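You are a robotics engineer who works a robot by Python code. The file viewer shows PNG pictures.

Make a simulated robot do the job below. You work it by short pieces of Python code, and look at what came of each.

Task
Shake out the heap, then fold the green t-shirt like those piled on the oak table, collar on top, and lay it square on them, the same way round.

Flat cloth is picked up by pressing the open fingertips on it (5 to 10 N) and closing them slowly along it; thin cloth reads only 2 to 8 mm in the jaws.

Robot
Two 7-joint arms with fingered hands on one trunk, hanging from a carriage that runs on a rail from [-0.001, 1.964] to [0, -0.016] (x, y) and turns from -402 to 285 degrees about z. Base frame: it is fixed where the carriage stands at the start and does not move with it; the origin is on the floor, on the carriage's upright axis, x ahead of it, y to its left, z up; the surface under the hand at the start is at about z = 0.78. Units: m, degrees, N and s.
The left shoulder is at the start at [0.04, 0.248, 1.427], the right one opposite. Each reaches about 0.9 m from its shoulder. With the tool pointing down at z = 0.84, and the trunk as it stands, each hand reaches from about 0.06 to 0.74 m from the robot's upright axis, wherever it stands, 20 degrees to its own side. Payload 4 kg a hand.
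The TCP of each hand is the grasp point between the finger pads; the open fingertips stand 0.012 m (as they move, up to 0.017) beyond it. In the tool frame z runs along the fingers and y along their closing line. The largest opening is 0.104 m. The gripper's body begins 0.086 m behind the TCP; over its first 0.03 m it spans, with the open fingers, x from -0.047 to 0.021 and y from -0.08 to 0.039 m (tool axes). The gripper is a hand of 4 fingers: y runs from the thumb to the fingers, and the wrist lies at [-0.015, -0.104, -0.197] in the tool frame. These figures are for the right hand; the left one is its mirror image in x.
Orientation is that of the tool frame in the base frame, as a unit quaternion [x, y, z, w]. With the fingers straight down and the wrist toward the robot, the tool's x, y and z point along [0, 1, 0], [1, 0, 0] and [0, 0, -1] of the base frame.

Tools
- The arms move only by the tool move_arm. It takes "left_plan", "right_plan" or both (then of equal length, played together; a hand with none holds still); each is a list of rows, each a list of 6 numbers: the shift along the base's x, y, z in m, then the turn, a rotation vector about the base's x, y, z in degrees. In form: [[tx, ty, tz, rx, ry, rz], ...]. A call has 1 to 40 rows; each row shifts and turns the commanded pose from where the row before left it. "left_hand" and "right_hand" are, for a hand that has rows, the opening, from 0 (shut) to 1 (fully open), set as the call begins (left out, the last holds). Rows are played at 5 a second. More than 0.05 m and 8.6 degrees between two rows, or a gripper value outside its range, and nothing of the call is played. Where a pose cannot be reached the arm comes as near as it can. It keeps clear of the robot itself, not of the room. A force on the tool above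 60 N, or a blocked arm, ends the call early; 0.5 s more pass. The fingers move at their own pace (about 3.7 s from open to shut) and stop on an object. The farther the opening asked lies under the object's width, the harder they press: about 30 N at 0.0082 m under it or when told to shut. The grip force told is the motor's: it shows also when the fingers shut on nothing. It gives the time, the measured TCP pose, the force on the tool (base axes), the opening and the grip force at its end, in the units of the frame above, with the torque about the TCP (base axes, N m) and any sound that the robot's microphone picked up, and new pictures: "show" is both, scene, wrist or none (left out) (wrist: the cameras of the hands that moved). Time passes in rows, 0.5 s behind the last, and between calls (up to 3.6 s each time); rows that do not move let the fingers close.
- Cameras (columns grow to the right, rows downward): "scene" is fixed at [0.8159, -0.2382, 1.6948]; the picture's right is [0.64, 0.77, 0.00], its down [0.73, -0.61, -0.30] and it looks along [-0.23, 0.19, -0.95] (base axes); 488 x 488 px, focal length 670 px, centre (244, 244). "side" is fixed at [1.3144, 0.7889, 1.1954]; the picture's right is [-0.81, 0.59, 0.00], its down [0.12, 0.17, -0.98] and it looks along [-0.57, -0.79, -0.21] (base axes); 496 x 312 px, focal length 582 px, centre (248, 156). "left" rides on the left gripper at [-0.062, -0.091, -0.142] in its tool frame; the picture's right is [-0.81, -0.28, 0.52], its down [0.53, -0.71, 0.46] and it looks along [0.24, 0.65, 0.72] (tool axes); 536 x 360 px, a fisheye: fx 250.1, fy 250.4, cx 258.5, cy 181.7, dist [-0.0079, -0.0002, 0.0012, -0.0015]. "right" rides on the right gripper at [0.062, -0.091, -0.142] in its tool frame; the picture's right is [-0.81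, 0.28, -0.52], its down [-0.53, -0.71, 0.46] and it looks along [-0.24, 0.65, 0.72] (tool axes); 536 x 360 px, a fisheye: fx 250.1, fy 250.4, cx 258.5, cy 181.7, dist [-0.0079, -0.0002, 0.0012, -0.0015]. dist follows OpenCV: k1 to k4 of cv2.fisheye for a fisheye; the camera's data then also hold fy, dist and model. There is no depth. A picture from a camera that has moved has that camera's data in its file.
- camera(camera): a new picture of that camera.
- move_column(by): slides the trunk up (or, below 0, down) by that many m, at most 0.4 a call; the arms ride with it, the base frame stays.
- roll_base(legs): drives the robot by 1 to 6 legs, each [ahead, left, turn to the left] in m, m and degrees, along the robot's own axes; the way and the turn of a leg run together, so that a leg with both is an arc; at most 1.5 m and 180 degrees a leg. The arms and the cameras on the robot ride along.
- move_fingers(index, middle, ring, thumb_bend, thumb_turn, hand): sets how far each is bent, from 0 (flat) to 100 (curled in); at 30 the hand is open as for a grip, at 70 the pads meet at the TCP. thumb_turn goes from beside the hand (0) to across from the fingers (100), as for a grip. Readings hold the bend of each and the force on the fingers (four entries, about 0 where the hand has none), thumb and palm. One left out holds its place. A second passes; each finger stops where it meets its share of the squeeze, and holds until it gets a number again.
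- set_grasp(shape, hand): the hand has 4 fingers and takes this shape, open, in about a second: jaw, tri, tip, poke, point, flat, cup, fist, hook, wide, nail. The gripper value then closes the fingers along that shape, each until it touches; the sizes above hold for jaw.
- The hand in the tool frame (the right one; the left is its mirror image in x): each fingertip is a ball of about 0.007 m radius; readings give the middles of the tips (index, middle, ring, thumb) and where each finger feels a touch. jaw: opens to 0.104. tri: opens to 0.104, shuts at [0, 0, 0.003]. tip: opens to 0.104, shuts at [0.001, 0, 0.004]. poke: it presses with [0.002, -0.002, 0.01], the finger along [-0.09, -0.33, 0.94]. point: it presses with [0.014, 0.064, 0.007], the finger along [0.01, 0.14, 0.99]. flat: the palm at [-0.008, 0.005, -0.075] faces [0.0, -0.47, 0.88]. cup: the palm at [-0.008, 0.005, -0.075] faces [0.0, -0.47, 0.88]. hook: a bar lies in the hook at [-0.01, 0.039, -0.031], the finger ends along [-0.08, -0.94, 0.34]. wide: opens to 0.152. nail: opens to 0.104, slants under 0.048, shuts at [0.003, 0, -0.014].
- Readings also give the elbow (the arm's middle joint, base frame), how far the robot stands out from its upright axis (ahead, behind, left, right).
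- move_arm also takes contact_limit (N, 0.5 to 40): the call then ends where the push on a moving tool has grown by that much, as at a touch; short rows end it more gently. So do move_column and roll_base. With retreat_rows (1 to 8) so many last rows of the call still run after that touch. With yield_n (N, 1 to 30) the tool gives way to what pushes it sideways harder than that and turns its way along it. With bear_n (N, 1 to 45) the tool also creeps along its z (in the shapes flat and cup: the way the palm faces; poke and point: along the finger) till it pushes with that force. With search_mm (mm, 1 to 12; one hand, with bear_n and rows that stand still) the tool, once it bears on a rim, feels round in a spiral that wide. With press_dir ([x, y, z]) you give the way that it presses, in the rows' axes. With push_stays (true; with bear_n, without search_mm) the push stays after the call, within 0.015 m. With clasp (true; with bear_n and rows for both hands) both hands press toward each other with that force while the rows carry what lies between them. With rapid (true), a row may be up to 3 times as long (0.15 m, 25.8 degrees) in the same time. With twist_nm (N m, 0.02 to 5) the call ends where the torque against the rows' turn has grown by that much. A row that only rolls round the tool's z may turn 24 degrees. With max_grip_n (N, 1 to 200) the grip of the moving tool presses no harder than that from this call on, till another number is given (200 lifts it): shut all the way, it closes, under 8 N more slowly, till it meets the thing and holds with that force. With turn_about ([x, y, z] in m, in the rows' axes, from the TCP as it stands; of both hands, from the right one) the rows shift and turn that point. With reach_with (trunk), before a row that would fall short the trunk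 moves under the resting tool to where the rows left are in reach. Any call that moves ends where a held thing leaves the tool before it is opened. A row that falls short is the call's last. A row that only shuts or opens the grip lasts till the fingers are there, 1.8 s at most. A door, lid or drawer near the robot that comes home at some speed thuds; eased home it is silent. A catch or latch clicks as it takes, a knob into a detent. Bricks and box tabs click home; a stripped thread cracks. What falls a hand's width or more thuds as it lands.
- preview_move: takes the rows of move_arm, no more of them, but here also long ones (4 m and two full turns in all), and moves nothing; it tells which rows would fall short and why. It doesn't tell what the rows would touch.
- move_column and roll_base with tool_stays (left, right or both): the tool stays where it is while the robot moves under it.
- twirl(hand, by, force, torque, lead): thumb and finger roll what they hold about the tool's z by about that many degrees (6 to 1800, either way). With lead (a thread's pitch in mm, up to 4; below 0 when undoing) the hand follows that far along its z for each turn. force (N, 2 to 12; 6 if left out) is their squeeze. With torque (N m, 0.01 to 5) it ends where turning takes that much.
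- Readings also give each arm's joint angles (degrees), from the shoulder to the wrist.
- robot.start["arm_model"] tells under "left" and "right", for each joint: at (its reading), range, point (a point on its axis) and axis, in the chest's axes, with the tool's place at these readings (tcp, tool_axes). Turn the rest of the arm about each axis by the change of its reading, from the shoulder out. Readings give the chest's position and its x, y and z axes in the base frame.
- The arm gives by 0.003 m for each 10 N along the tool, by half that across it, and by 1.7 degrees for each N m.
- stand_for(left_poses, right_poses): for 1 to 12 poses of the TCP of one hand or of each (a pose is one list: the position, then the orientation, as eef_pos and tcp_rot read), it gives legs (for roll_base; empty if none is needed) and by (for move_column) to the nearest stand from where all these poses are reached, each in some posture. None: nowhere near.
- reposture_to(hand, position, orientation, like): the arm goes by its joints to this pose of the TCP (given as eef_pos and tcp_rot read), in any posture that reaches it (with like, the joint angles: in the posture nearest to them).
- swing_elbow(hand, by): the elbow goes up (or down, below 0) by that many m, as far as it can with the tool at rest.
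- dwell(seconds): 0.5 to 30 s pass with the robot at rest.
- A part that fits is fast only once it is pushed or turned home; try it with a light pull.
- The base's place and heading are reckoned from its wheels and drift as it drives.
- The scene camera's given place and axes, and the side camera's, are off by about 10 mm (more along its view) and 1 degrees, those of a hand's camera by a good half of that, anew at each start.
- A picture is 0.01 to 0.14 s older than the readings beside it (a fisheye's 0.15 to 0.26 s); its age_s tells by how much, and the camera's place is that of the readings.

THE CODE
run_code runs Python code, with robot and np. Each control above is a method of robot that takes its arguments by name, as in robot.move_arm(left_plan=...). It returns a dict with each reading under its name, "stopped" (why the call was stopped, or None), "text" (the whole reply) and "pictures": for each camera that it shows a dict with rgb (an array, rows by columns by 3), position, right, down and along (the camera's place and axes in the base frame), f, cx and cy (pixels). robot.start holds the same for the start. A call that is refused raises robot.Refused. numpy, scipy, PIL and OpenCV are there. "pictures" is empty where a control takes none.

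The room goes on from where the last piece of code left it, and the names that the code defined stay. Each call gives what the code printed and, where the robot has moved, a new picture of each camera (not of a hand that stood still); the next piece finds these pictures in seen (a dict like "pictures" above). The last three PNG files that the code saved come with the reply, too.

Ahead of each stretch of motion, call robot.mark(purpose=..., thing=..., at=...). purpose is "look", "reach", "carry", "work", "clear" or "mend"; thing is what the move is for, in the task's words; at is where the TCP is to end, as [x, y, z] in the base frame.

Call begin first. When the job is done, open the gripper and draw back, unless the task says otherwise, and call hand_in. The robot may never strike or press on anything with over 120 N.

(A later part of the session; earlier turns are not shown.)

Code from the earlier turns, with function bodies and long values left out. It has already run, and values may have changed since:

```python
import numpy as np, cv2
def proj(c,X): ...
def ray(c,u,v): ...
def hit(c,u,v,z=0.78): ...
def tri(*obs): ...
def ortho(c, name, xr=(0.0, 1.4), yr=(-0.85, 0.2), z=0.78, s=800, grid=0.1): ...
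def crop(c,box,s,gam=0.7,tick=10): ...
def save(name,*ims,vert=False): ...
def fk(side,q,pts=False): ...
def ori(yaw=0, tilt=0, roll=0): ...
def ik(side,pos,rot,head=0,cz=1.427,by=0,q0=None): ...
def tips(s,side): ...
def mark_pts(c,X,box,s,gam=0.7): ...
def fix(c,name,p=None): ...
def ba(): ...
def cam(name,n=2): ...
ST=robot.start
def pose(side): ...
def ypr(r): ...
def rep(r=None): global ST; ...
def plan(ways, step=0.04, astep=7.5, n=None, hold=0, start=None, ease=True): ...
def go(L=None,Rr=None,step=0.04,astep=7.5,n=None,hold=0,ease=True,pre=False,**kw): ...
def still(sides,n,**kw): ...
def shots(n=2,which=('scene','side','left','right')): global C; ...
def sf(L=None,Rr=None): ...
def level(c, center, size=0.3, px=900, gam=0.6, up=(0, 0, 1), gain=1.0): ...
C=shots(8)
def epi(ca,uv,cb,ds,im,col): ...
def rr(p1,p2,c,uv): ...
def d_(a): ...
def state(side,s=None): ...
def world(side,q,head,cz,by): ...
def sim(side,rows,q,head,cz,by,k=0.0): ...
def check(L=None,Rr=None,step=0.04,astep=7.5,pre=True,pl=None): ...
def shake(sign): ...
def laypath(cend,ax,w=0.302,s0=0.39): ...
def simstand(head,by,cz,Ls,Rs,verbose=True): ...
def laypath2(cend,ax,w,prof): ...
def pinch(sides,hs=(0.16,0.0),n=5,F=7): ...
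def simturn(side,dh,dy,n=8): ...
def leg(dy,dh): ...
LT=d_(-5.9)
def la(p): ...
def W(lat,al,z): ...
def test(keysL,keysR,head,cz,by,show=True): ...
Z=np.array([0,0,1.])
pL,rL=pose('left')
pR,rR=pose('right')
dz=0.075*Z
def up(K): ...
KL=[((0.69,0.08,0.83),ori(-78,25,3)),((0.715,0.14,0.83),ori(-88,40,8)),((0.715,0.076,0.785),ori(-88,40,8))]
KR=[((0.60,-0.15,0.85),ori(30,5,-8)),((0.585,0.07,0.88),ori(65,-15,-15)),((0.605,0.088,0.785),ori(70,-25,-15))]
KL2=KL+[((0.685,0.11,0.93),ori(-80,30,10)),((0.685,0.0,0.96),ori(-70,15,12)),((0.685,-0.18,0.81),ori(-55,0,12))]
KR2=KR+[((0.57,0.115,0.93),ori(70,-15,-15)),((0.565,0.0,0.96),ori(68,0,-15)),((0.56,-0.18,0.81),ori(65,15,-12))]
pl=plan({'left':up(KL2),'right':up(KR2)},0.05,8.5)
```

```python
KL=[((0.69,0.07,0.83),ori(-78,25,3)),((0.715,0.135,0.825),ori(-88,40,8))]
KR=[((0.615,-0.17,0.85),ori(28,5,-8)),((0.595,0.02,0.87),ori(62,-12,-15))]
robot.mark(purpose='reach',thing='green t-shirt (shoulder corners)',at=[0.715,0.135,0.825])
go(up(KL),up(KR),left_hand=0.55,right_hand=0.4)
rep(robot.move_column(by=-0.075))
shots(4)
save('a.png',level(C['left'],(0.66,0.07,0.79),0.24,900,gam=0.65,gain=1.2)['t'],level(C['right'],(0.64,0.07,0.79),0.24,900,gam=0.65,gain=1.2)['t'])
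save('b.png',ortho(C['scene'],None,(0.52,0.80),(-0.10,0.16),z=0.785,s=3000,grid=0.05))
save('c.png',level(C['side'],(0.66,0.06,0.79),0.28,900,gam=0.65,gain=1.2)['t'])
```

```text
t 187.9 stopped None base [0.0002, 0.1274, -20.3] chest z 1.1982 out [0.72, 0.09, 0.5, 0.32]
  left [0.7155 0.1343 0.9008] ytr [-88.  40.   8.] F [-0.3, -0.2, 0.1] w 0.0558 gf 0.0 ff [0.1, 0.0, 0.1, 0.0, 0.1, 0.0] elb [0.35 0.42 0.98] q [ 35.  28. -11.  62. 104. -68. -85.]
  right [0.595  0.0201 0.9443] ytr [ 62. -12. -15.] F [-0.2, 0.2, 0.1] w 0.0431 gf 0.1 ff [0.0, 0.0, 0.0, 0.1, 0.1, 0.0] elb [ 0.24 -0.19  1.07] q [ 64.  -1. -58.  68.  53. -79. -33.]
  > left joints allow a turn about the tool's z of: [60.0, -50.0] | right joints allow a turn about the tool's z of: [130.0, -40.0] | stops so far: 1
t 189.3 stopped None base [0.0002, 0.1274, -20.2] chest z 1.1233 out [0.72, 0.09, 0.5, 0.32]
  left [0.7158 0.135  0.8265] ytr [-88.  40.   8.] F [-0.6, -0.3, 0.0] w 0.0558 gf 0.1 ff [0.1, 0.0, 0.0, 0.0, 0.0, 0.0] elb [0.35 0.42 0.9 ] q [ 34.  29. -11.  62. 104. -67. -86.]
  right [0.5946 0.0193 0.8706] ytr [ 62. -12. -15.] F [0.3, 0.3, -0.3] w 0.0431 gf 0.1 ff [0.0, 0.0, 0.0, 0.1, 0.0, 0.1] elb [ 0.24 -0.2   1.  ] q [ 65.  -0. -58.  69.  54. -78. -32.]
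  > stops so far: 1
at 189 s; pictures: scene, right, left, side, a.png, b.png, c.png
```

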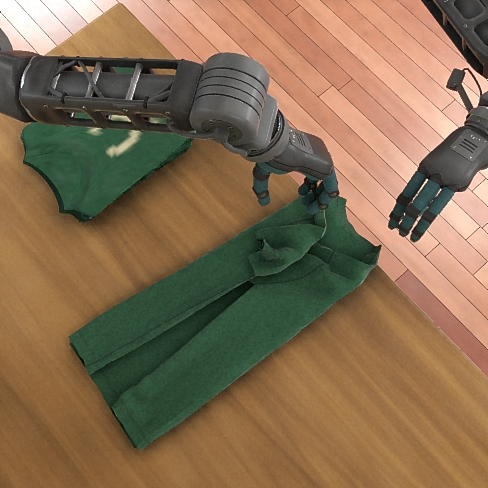

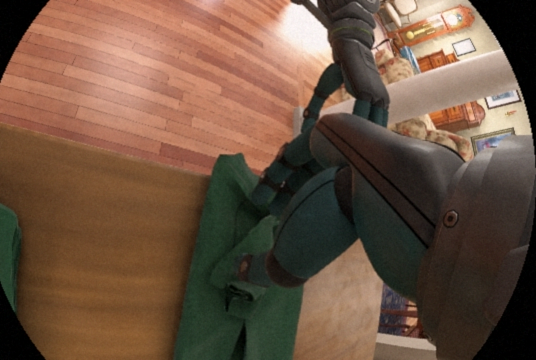

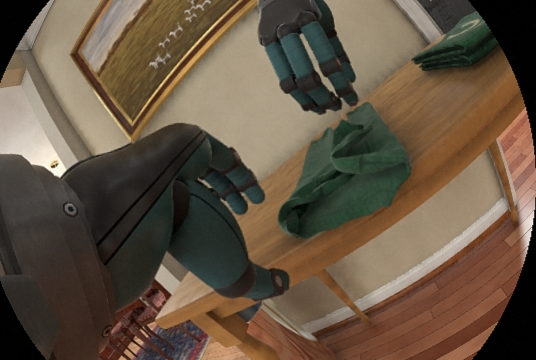

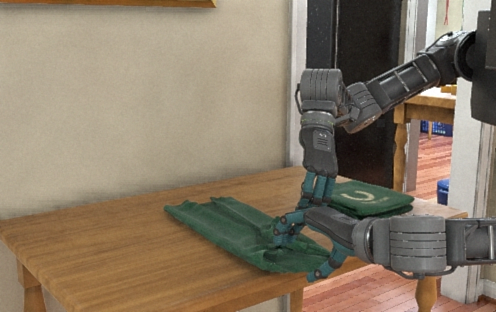

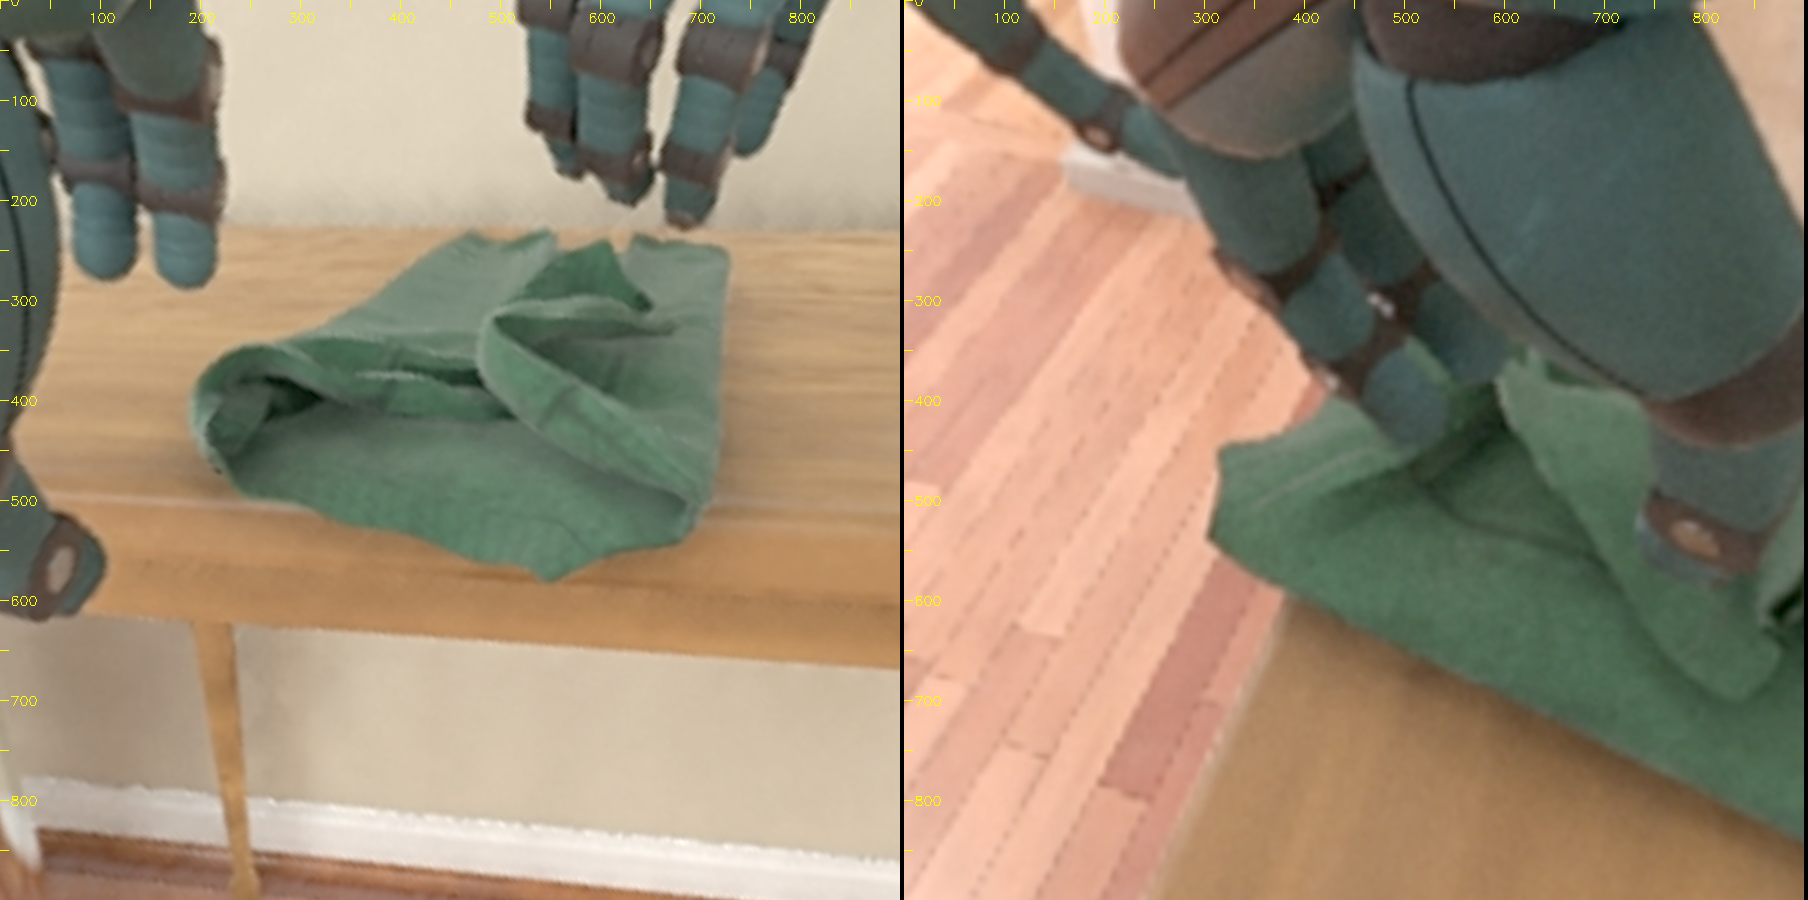

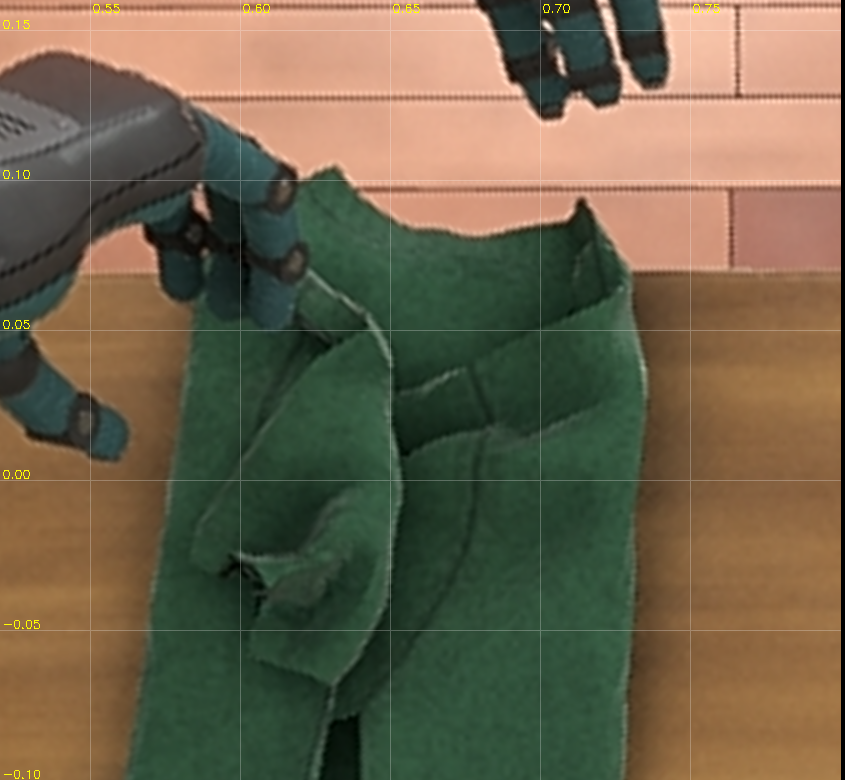

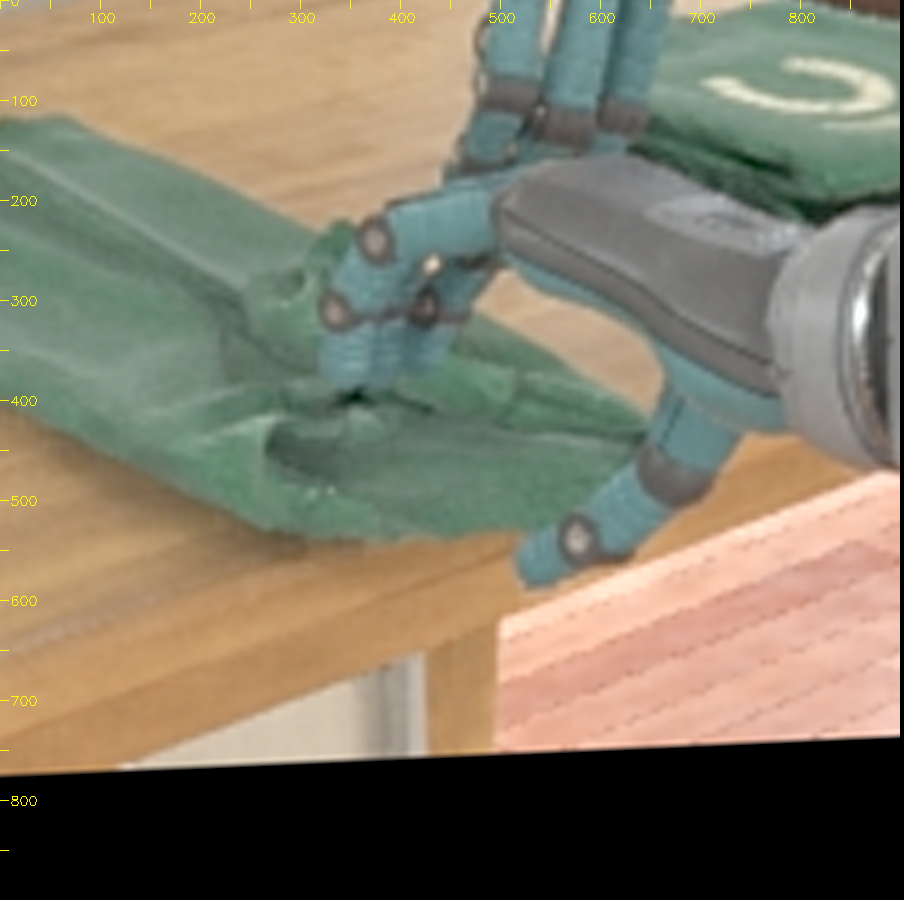

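```python
cl=level(C['left'],(0.66,0.07,0.79),0.24,900); cr=level(C['right'],(0.64,0.07,0.79),0.24,900); cs=level(C['side'],(0.66,0.06,0.79),0.28,900)
def sc(x,y,z=0.785): 
    uv=proj(C['scene'],np.array([x,y,z])); return (C['scene'],uv[0],uv[1])
print('near collar tip',tri((cl,550,580),(cr,318,448),sc(0.6315,0.1045)))
print('near corner',tri((cl,690,535),(cr,307,538)))
print('far collar tip',tri((cl,215,468),sc(0.7137,0.0935)), tri((cl,215,468),(cs,330,490)))
print('far fold top',tri((cl,200,385),sc(0.728,0.066)))
print('flap top edge',tri((cl,255,378),sc(0.715,0.058)))
print('neck mid',tri((cl,380,525),sc(0.675,0.082)))
print('table edge',[hit(cl,u,v,0.78).round(3) for u,v in ((100,498),(800,527))])
print('sleeve z fold',tri((cl,480,340),sc(0.644,0.055)))
print(tips(ST,'left').round(3),tips(ST,'right').round(3))
print(ST['left_fingertips'],ST['right_fingertips'])
for s in ('left','right'):
    T=tips(ST,s)
    for nm,c in (('cl',cl),('cr',cr),('cs',cs)): print(s,nm,proj(c,T).round().tolist())
```

```text
near collar tip (array([0.6324, 0.1084, 0.7768]), [array([ -3.2, -11.7]), array([-5.6, 13.1]), array([1.6, 0.9])])
near corner (array([0.6023, 0.0969, 0.7831]), [array([-10.3,  -5.9]), array([-6.4,  8.3])])
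far collar tip (array([0.7154, 0.092 , 0.7904]), [array([ 4.9, -0.2]), array([0.8, 0.4])]) (array([0.7212, 0.0775, 0.7916]), [array([  4.1, -25.2]), array([ 4.8, 22.5])])
far fold top (array([0.7309, 0.0607, 0.8025]), [array([ 5.5, -0.1]), array([1. , 0.4])])
flap top edge (array([0.718 , 0.0525, 0.8029]), [array([ 4.4, -0.2]), array([0.8, 0.4])])
neck mid (array([0.6747, 0.086 , 0.7746]), [array([ 5. , -0.5]), array([0.7, 0.5])])
table edge [array([0.749, 0.092, 0.78 ]), array([0.572, 0.085, 0.78 ])]
sleeve z fold (array([0.6522, 0.0455, 0.8149]), [array([ 9.5, -1.3]), array([1.5, 1.3])])
[[0.711 0.104 0.845]
 [0.728 0.107 0.847]
 [0.745 0.111 0.853]
 [0.716 0.16  0.801]] [[ 0.603  0.044  0.859]
 [ 0.618  0.038  0.865]
 [ 0.632  0.031  0.871]
 [ 0.581 -0.006  0.875]]
[[-0.0064, 0.0356, 0.0048], [0.0111, 0.0348, 0.0043], [0.0284, 0.036, 0.0004], [0.0002, -0.0358, 0.0032]] [[0.0058, 0.0278, 0.0045], [-0.0112, 0.0279, 0.0031], [-0.0276, 0.0274, 0.0004], [0.0006, -0.0293, 0.0018]]
left cl [[195.0, 253.0], [112.0, 245.0], [27.0, 219.0], [64.0, 552.0]]
left cr [[424.0, 96.0], [436.0, 54.0], [444.0, 4.0], [268.0, 174.0]]
left cs [[419.0, 358.0], [380.0, 369.0], [344.0, 367.0], [539.0, 563.0]]
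right cl [[682.0, 176.0], [625.0, 152.0], [574.0, 125.0], [745.0, 112.0]]
right cr [[509.0, 409.0], [567.0, 344.0], [623.0, 279.0], [780.0, 535.0]]
right cs [[551.0, 190.0], [503.0, 177.0], [457.0, 161.0], [496.0, 96.0]]
at 189 s; pictures: none, as the robot has not moved
```

```python
rRp=ori(70,-28,-13); rLp=ori(-88,40,8)
KL=[((0.716,0.105,0.802),rLp),((0.716,0.068,0.797),rLp)]
KR=[((0.606,0.088,0.84),ori(68,-24,-14)),((0.608,0.099,0.793),rRp)]
check(KL,KR,pre=False); pv=robot.preview_move(**plan({'left':KL,'right':KR},0.02,5))['text']; print(pv)
if pv.startswith('every row'):
    robot.mark(purpose='reach',thing='green t-shirt (shoulder corners)',at=[0.716,0.068,0.797])
    go(KL,KR,step=0.02,astep=5,hold=1,right_hand=0.47,contact_limit=None) if False else go(KL,KR,step=0.02,astep=5,hold=1,right_hand=0.47)
    shots(3)
    save('a.png',level(C['left'],(0.66,0.08,0.79),0.24,900,gam=0.65,gain=1.2)['t'],level(C['right'],(0.62,0.08,0.79),0.16,900,gam=0.65,gain=1.2)['t'])
    save('b.png',ortho(C['scene'],None,(0.52,0.80),(-0.10,0.16),z=0.785,s=3000,grid=0.05),level(C['side'],(0.66,0.06,0.79),0.28,780,gam=0.65,gain=1.2)['t'])
    print(tips(ST,'left').round(3),tips(ST,'right').round(3))
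```

```text
left rows 5 elbow min y 0.381 min z 0.900 | wrist min y 0.275 min z 0.881 | err 0.000 end q [ 38.  22. -15.  56. 101. -63. -88.] elbow [0.36 0.38 0.9 ]
right rows 5 elbow min y -0.176 min z 1.009 | wrist min y 0.009 min z 1.004 | err 0.074 end q [ 71. -21. -68.  27.  54. -74. -46.] elbow [ 0.26 -0.08  1.04]
right hand would fall short: row 7, 8 (row 7: joint 2 at its end (1 is at the shoulder); short by 0.008 m and 1.0 degrees; no clear posture reaches the last pose from here; it does with the tool turned by [7.0, -11.0, 7.0] degrees about the base axes; with reach_with the robot looks for a place from which the rows are in reach)
left fingertips at the last pose, as now bent (base frame): [[0.711, 0.037, 0.815], [0.728, 0.04, 0.816], [0.744, 0.043, 0.822], [0.715, 0.093, 0.771]]
right fingertips at the last pose, as now bent (base frame): [[0.611, 0.122, 0.774], [0.627, 0.118, 0.778], [0.643, 0.116, 0.783], [0.6, 0.074, 0.804]]
at 189 s; pictures: scene, side
```

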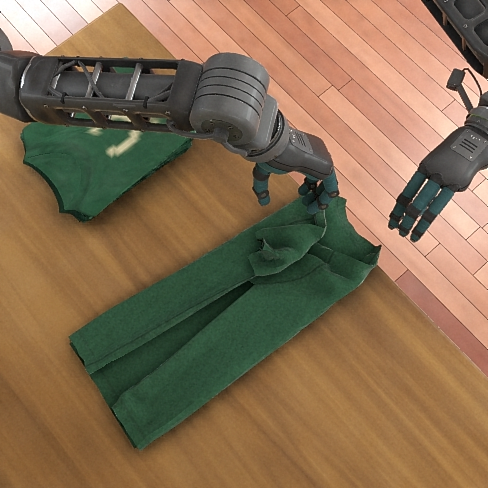

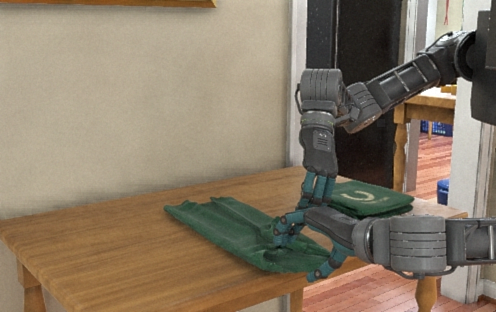

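```python
for yaw,t,ro,y in ((70,-24,-15,0.096),(70,-22,-15,0.096),(72,-24,-18,0.096),(78,-24,-18,0.096),(70,-26,-20,0.096),(70,-20,-15,0.096)):
    rRp=ori(yaw,t,ro)
    KR=[((0.606,0.086,0.84),ori(yaw-2,t+3,ro)),((0.607,y,0.793),rRp)]
    pv=robot.preview_move(**plan({'left':KL,'right':KR},0.02,5))['text'].split('\n'); print(yaw,t,ro,pv[0][:130],pv[-1][-120:])
```

```text
70 -24 -15 every row is in reach pose, as now bent (base frame): [[0.61, 0.12, 0.775], [0.626, 0.116, 0.78], [0.642, 0.113, 0.786], [0.598, 0.07, 0.802]]
70 -22 -15 every row is in reach se, as now bent (base frame): [[0.611, 0.12, 0.776], [0.626, 0.117, 0.781], [0.642, 0.114, 0.787], [0.598, 0.07, 0.801]]
72 -24 -18 every row is in reach ose, as now bent (base frame): [[0.61, 0.12, 0.775], [0.626, 0.117, 0.781], [0.641, 0.115, 0.787], [0.599, 0.07, 0.802]]
78 -24 -18 every row is in reach e, as now bent (base frame): [[0.607, 0.12, 0.775], [0.623, 0.119, 0.781], [0.639, 0.119, 0.787], [0.602, 0.069, 0.802]]
70 -26 -20 every row is in reach e, as now bent (base frame): [[0.611, 0.119, 0.774], [0.626, 0.116, 0.78], [0.642, 0.114, 0.787], [0.599, 0.071, 0.803]]
70 -20 -15 every row is in reach ose, as now bent (base frame): [[0.611, 0.121, 0.777], [0.627, 0.117, 0.782], [0.642, 0.114, 0.788], [0.598, 0.07, 0.8]]
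at 189 s; pictures: scene, side
```

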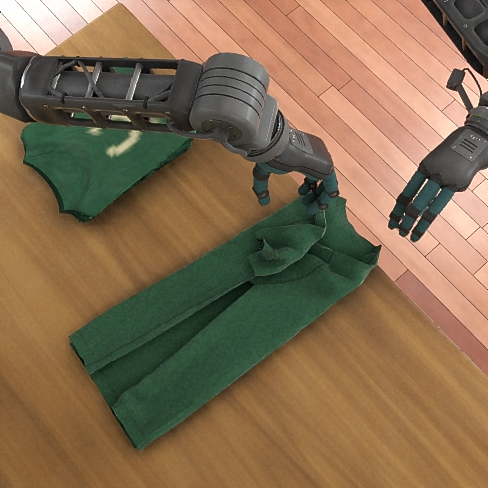

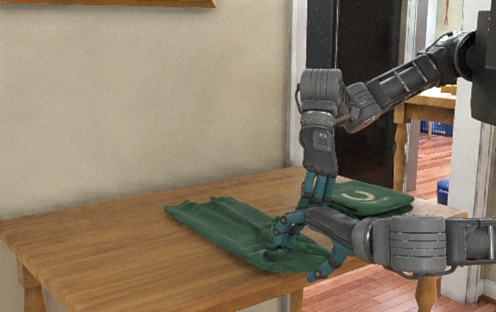

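```python
rRp=ori(70,-24,-15)
KR=[((0.606,0.086,0.84),ori(68,-21,-15)),((0.607,0.096,0.793),rRp)]
robot.mark(purpose='reach',thing='green t-shirt (shoulder corners)',at=[0.716,0.068,0.797])
go(KL,KR,step=0.018,astep=5,hold=1,right_hand=0.47)
def look_corner():
    shots(3)
    save('a.png',level(C['left'],(0.66,0.08,0.79),0.24,900,gam=0.65,gain=1.2)['t'],level(C['right'],(0.62,0.08,0.79),0.16,900,gam=0.65,gain=1.2)['t'])
    save('b.png',ortho(C['scene'],None,(0.52,0.80),(-0.10,0.16),z=0.785,s=3000,grid=0.05),level(C['side'],(0.66,0.06,0.79),0.28,780,gam=0.65,gain=1.2)['t'])
    print(tips(ST,'left').round(3),tips(ST,'right').round(3))
look_corner()
```

```text
t 191.5 stopped None base [0.0002, 0.1274, -20.2] chest z 1.1235 out [0.74, 0.09, 0.44, 0.32]
  left [0.7154 0.068  0.7963] ytr [-88.  40.   8.] F [-0.7, -0.2, 0.0] w 0.0558 gf 0.0 ff [0.0, 0.0, 0.0, 0.0, 0.0, 0.1] elb [0.36 0.38 0.9 ] q [ 38.  22. -15.  56. 101. -63. -88.]
  right [0.607  0.0967 0.7918] ytr [ 70. -24. -15.] F [0.1, 0.2, -0.1] w 0.0484 gf 0.1 ff [0.1, 0.0, 0.0, 0.0, 0.0, 0.0] elb [ 0.27 -0.09  1.05] q [ 76. -19. -87.  37.  73. -66. -41.]
  > left joints allow a turn about the tool's z of: [40.0, -40.0] | right joints allow a turn about the tool's z of: [90.0, 0.0] | stops so far: 1
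[[0.711 0.037 0.815]
 [0.728 0.04  0.817]
 [0.744 0.044 0.822]
 [0.715 0.093 0.771]] [[0.611 0.123 0.775]
 [0.628 0.119 0.778]
 [0.643 0.118 0.786]
 [0.597 0.068 0.803]]
at 192 s; pictures: scene, right, left, side, a.png, b.png
```

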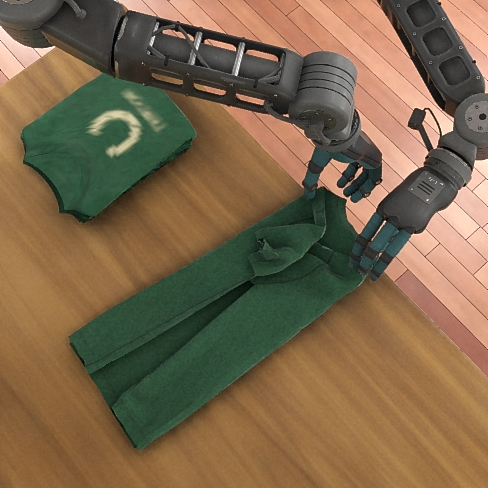

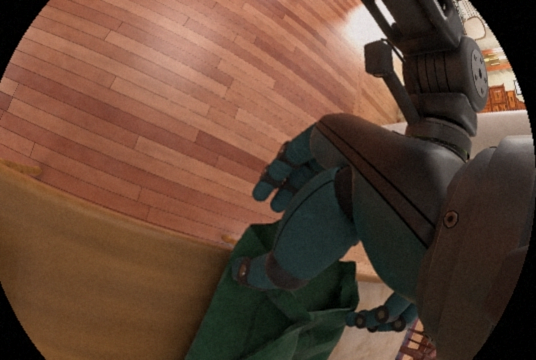

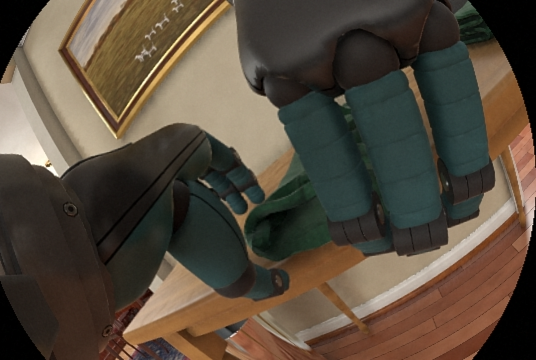

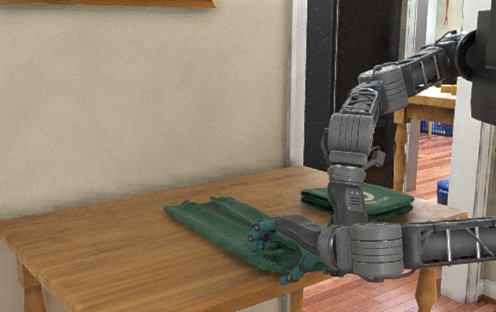

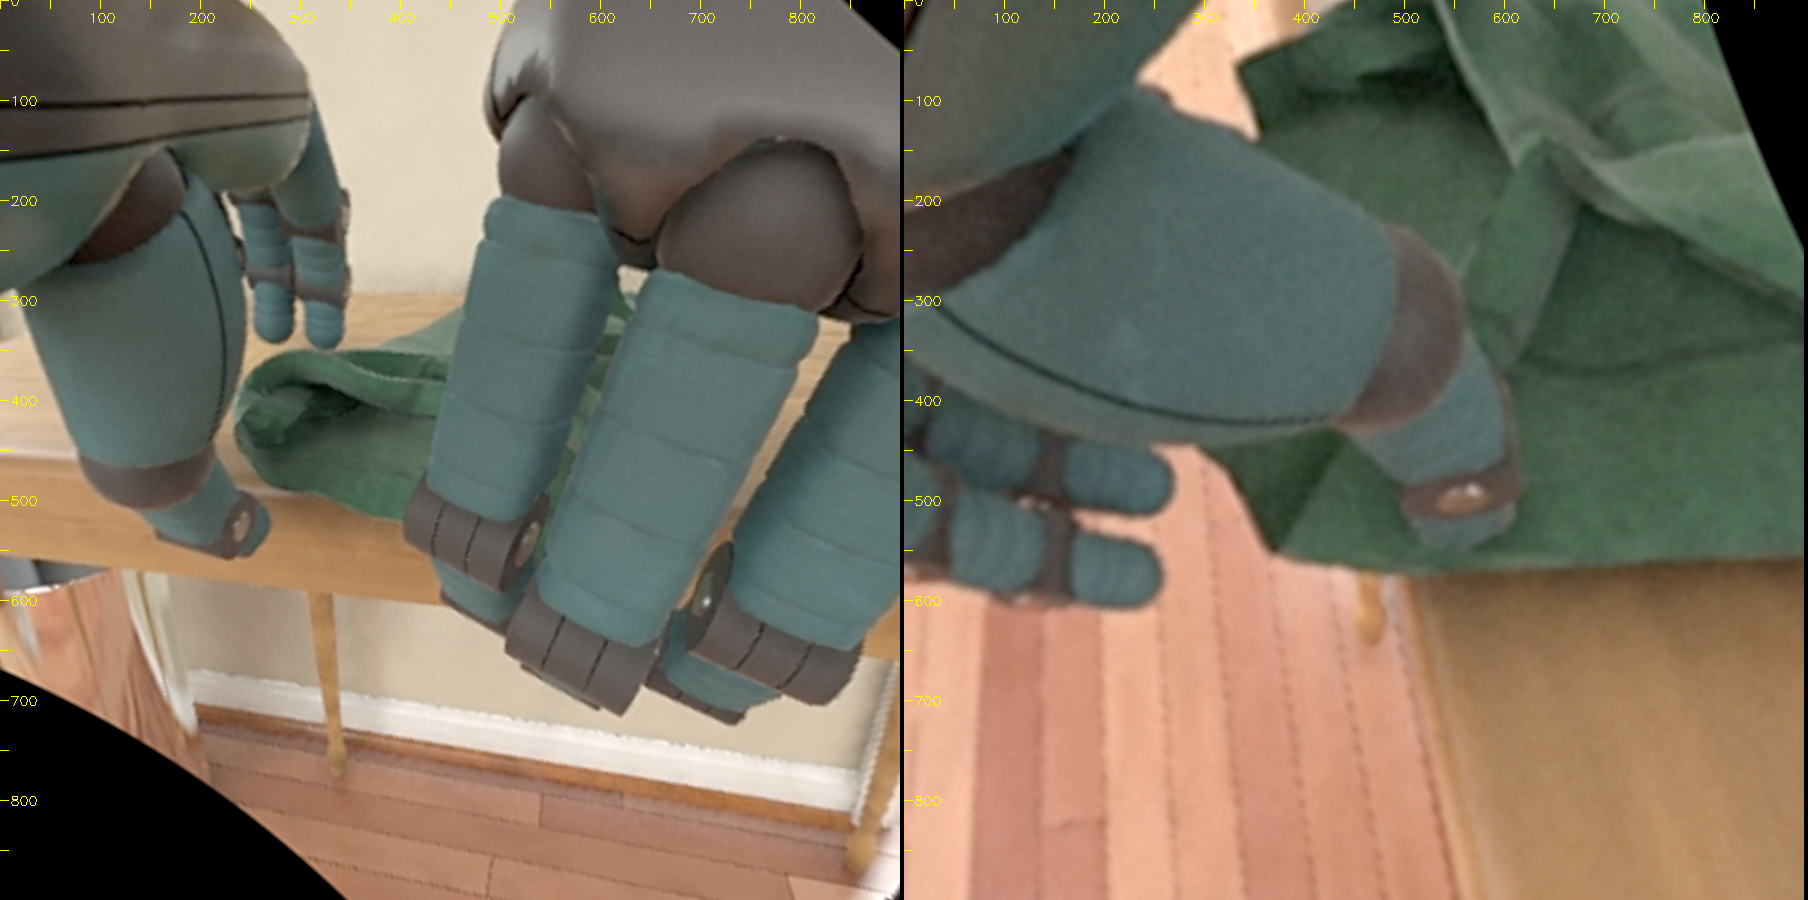

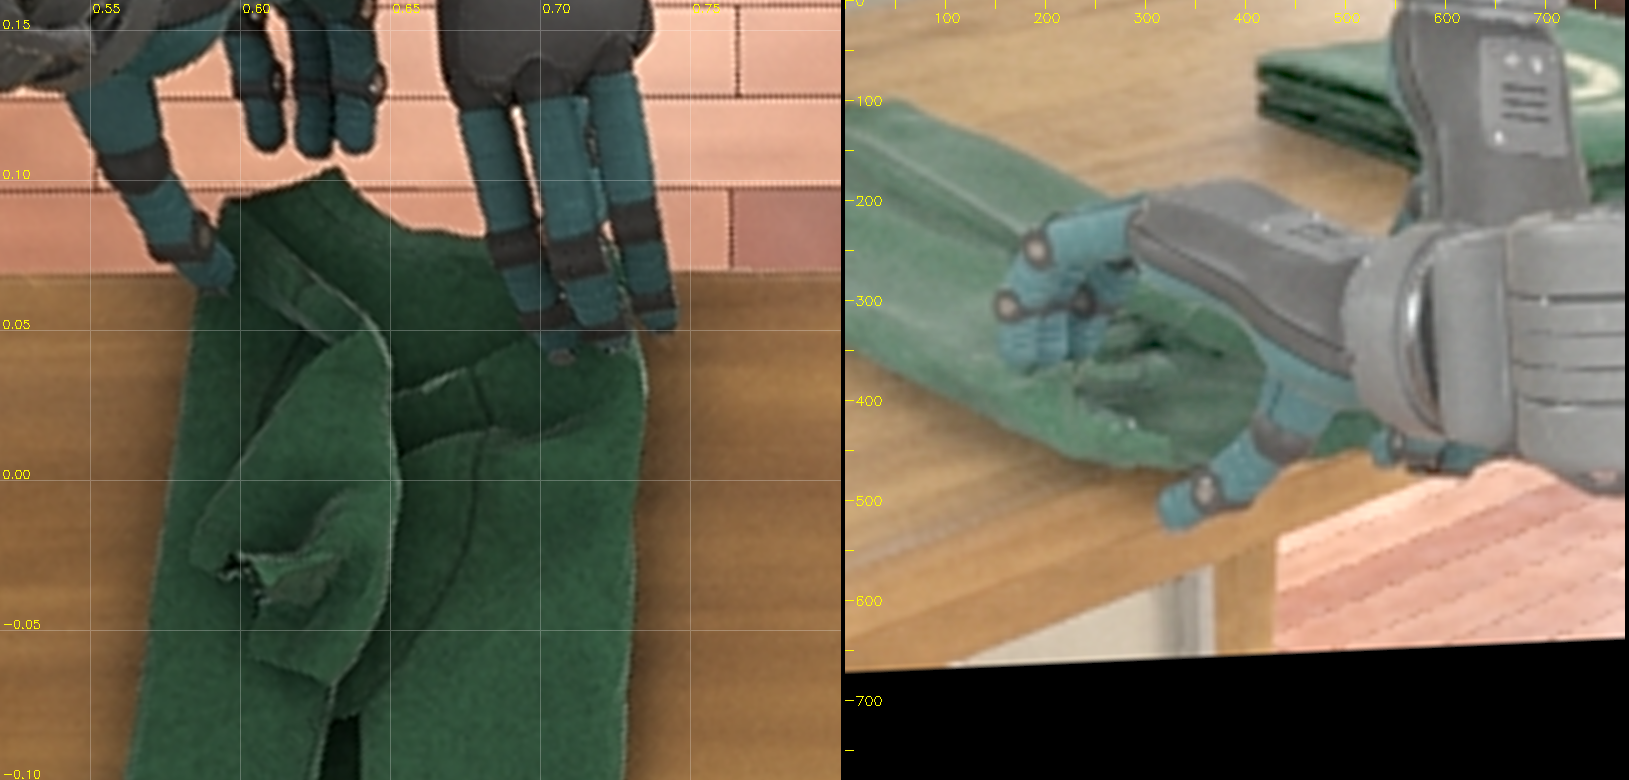

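```python
rp=[[0,-0.005,0,0,0,0],[0,-0.005,0,0,0,0],[0,-0.003,0,0,0,0],[0,0,0,0,0,0],[0,0,0.001,0,0,0],[0,0,0.001,0,0,0],[0,0,0.001,0,0,0],[0,0,0.001,0,0,0],[0]*6,[0]*6]
lp=[[0,-0.003,-0.003,0,0,0],[0,-0.003,-0.004,0,0,0],[0,0,-0.004,0,0,0],[0,0,-0.004,0,0,0],[0,0,-0.003,0,0,0],[0,0,-0.002,0,0,0],[0,0,-0.002,0,0,0],[0,0,-0.001,0,0,0],[0]*6,[0]*6]
robot.mark(purpose='reach',thing='green t-shirt (shoulder corners)',at=[0.607,0.084,0.796])
rep(robot.move_arm(left_plan=lp,right_plan=rp,right_hand=0.0))
print(ST['right_fingertips'])
look_corner()
```

```text
t 194.0 stopped None base [0.0002, 0.1274, -20.2] chest z 1.1236 out [0.74, 0.09, 0.43, 0.32]
  left [0.7157 0.0618 0.7726] ytr [-88.  40.   8.] F [-0.7, -0.2, 0.3] w 0.0558 gf 0.1 ff [0.0, 0.0, 0.0, 0.0, 0.1, 0.1] elb [0.36 0.37 0.9 ] q [ 38.  20. -14.  51. 102. -63. -92.]
  right [0.607  0.0836 0.7949] ytr [ 70. -24. -15.] F [0.0, 0.5, -0.1] w 0.0059 gf 21.1 ff [0.0, 0.0, 0.0, 0.0, 0.0, 0.0] elb [ 0.27 -0.11  1.05] q [ 76. -16. -86.  40.  73. -67. -41.]
  > left joints allow a turn about the tool's z of: [30.0, -40.0] | right joints allow a turn about the tool's z of: [90.0, -10.0] | stops so far: 1
[[0.0068, -0.0001, 0.0031], [-0.0114, 0.0011, 0.0053], [-0.0284, -0.0004, 0.0001], [-0.0004, -0.0231, 0.003]]
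[[0.711 0.031 0.791]
 [0.728 0.034 0.793]
 [0.745 0.037 0.798]
 [0.715 0.087 0.747]] [[0.601 0.084 0.791]
 [0.619 0.08  0.792]
 [0.634 0.077 0.802]
 [0.601 0.062 0.802]]
at 195 s; pictures: scene, right, left, side, a.png, b.png
```

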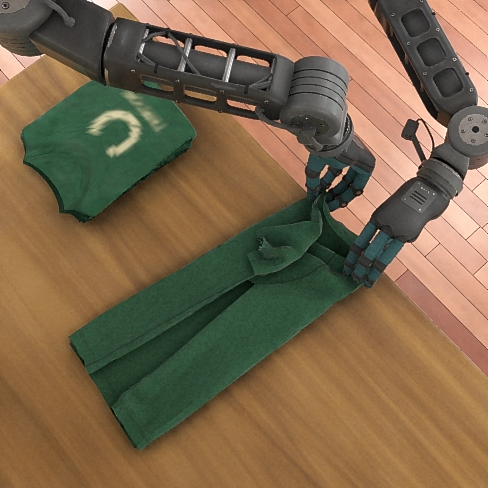

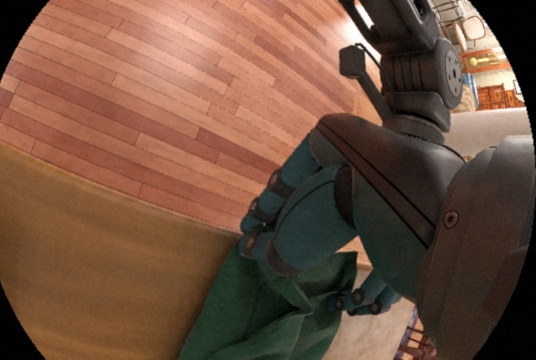

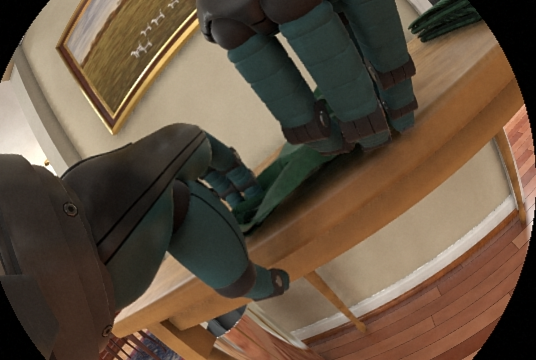

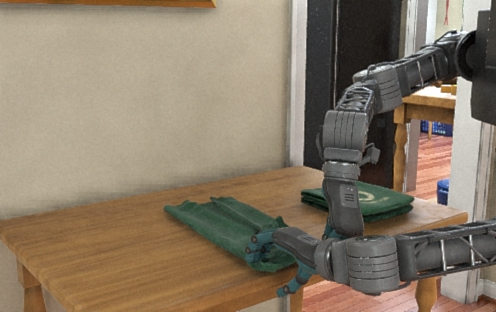

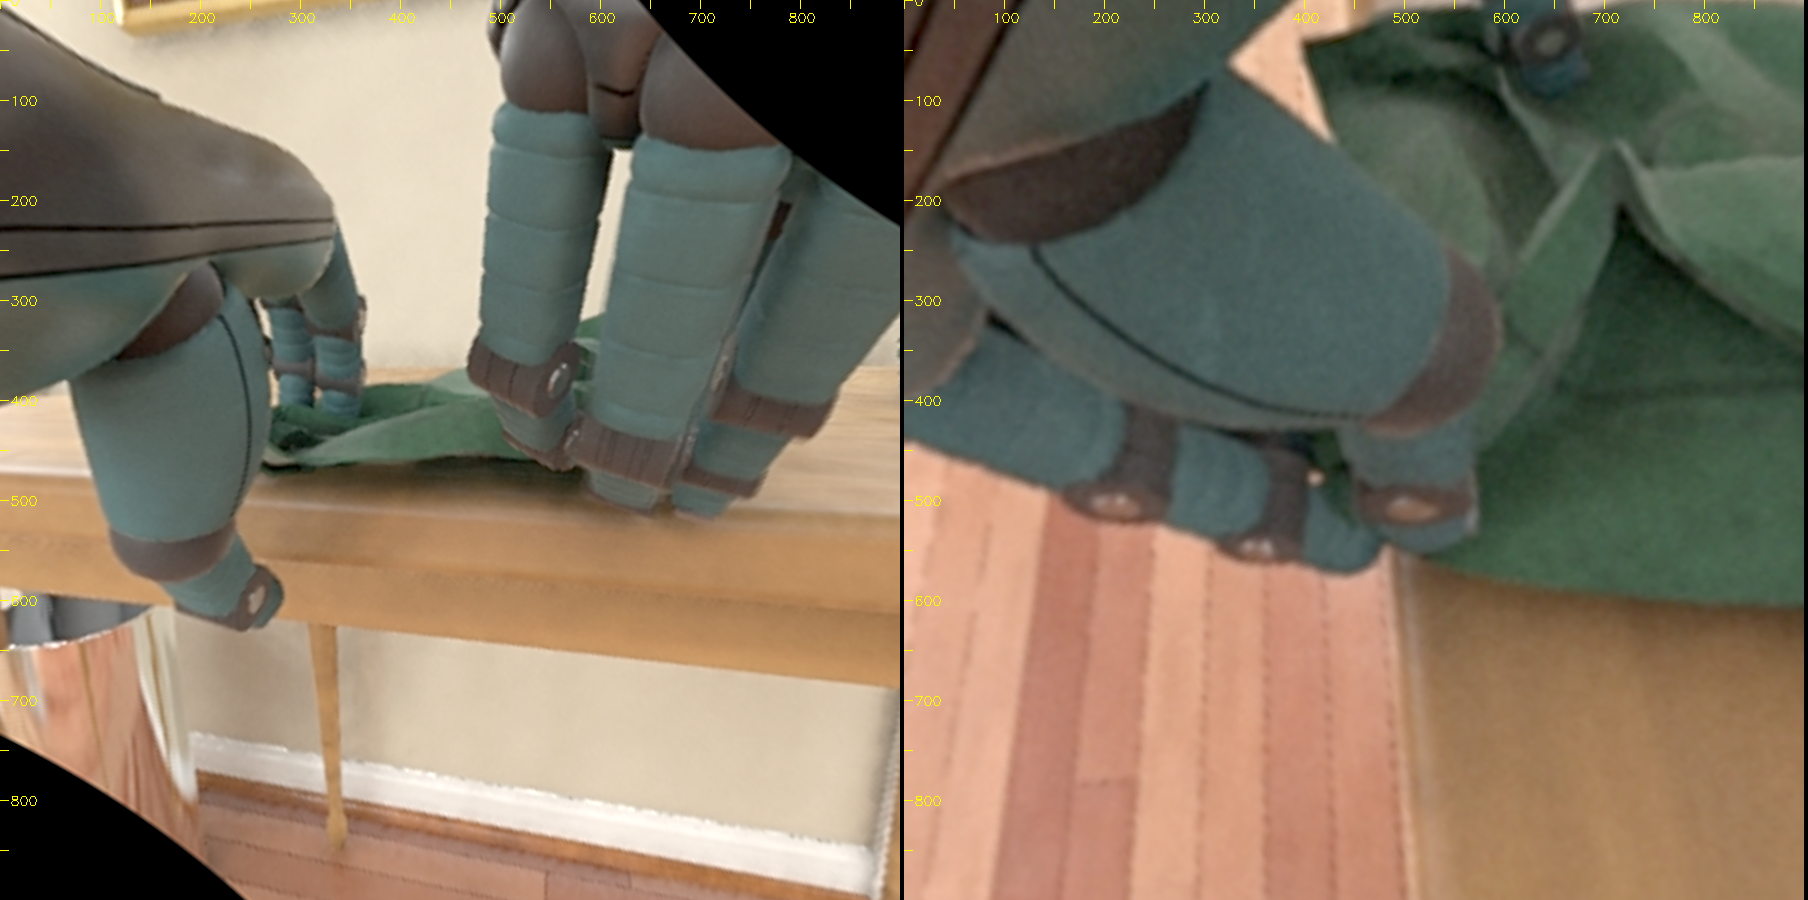

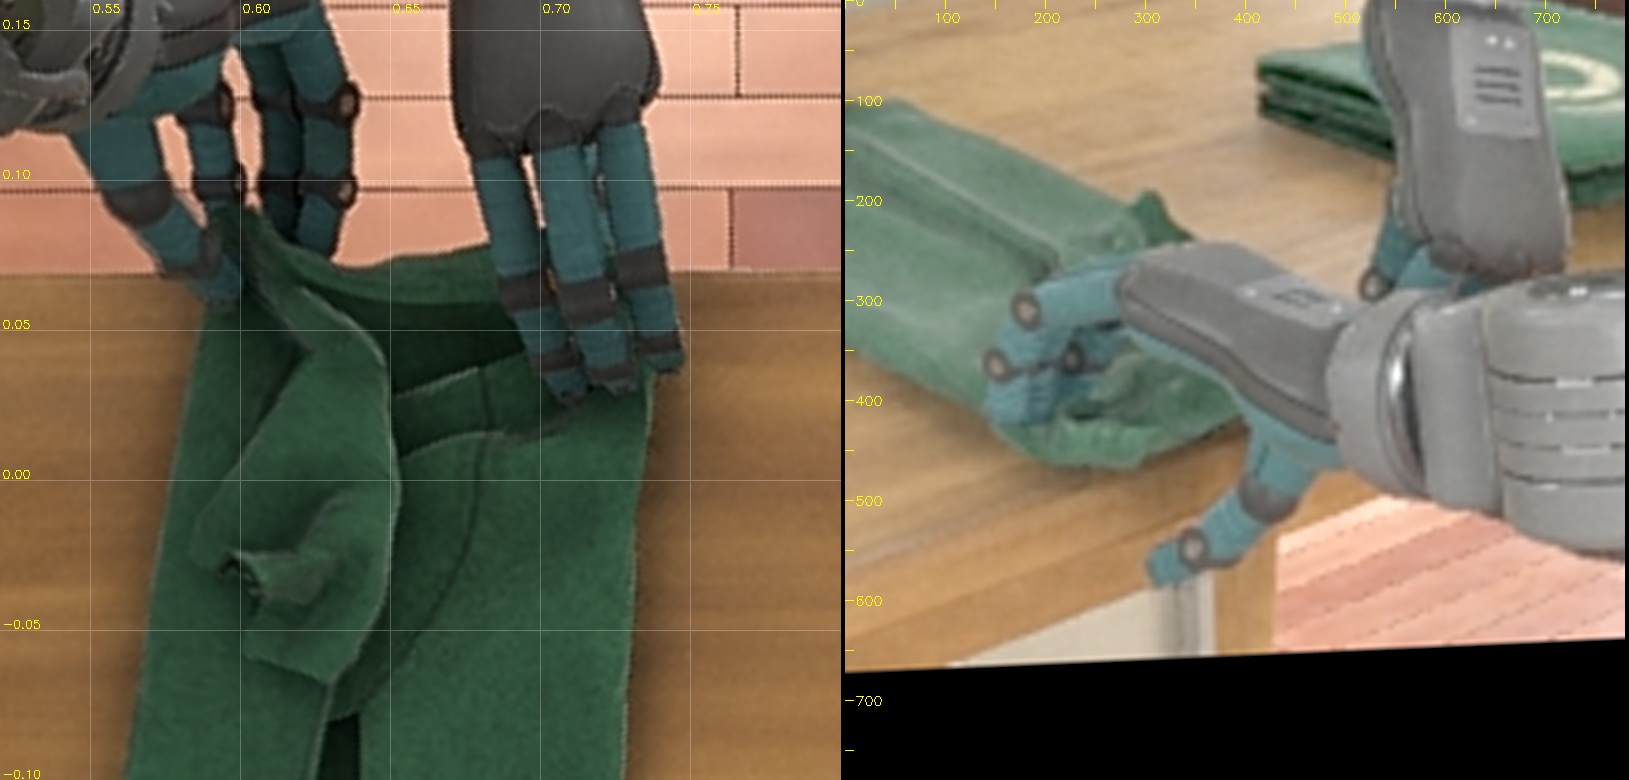

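```python
robot.mark(purpose='reach',thing='green t-shirt (far shoulder corner)',at=[0.716,0.078,0.788])
rep(robot.move_arm(left_plan=[[0]*6]*2+[[0,0.005,0,0,0,0]]*4,bear_n=4,press_dir=[0,0,-1]))
print(tips(ST,'left').round(4),ST['right_fingertips'])
lp=[[0,-0.0004,0.0018,0,0,0]]*10+[[0]*6]*2
rep(robot.move_arm(left_plan=lp,left_hand=0.0))
print(ST['left_fingertips'],ST['right_fingertips'])
look_corner()
```

```text
t 196.4 stopped None base [0.0002, 0.1274, -20.2] chest z 1.1236 out [0.74, 0.09, 0.45, 0.32]
  left [0.7155 0.0813 0.7679] ytr [-88.  40.   8.] F [-0.5, -1.3, 2.8] w 0.0577 gf 0.0 ff [0.1, 0.0, 0.0, 0.0, 0.0, 0.0] elb [0.36 0.38 0.9 ] q [ 37.  21. -13.  51. 102. -64. -94.]
  right [0.6073 0.0833 0.7952] ytr [ 70. -24. -15.] F [0.0, 0.5, 0.3] w 0.0 gf 30.4 ff [0.1, 0.0, 0.0, 0.0, 0.0, 0.0] elb [ 0.27 -0.11  1.05] q [ 76. -16. -86.  40.  73. -67. -41.]
  > left joints allow a turn about the tool's z of: [30.0, -40.0] | stops so far: 1
[[0.7114 0.0491 0.7892]
 [0.7289 0.0522 0.7898]
 [0.7445 0.057  0.7938]
 [0.7152 0.1077 0.7415]] [[0.0068, -0.0001, 0.0031], [-0.0112, -0.0013, 0.0032], [-0.0284, -0.0004, 0.0001], [0.0008, -0.0144, 0.0023]]
t 199.3 stopped None base [0.0002, 0.1274, -20.2] chest z 1.1236 out [0.73, 0.09, 0.45, 0.32]
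  left [0.7165 0.0773 0.7859] ytr [-88.  40.   8.] F [-1.0, -1.1, 3.6] w 0.026 gf 29.8 ff [0.1, 0.0, 0.1, 0.0, 0.1, 0.0] elb [0.36 0.38 0.9 ] q [ 37.  22. -14.  54. 102. -64. -90.]
  right [0.6075 0.0833 0.7953] ytr [ 70. -24. -15.] F [-0.1, 0.5, 0.1] w 0.0 gf 30.0 ff [0.1, 0.0, 0.0, 0.1, 0.1, 0.0] elb [ 0.27 -0.11  1.05] q [ 76. -16. -86.  40.  73. -67. -41.]
  > left joints allow a turn about the tool's z of: [40.0, -40.0] | stops so far: 1
[[-0.0063, 0.033, 0.004], [0.0109, 0.0071, 0.0047], [0.028, 0.0039, 0.0003], [-0.0006, -0.0201, 0.0014]] [[0.0058, 0.0007, 0.0028], [-0.0112, -0.0013, 0.0032], [-0.0284, -0.0004, 0.0001], [0.0005, -0.0127, 0.002]]
[[0.712 0.049 0.804]
 [0.728 0.07  0.788]
 [0.744 0.078 0.791]
 [0.716 0.092 0.772]] [[0.603 0.084 0.791]
 [0.618 0.078 0.796]
 [0.634 0.076 0.802]
 [0.603 0.072 0.799]]
at 200 s; pictures: scene, left, side, a.png, b.png
```

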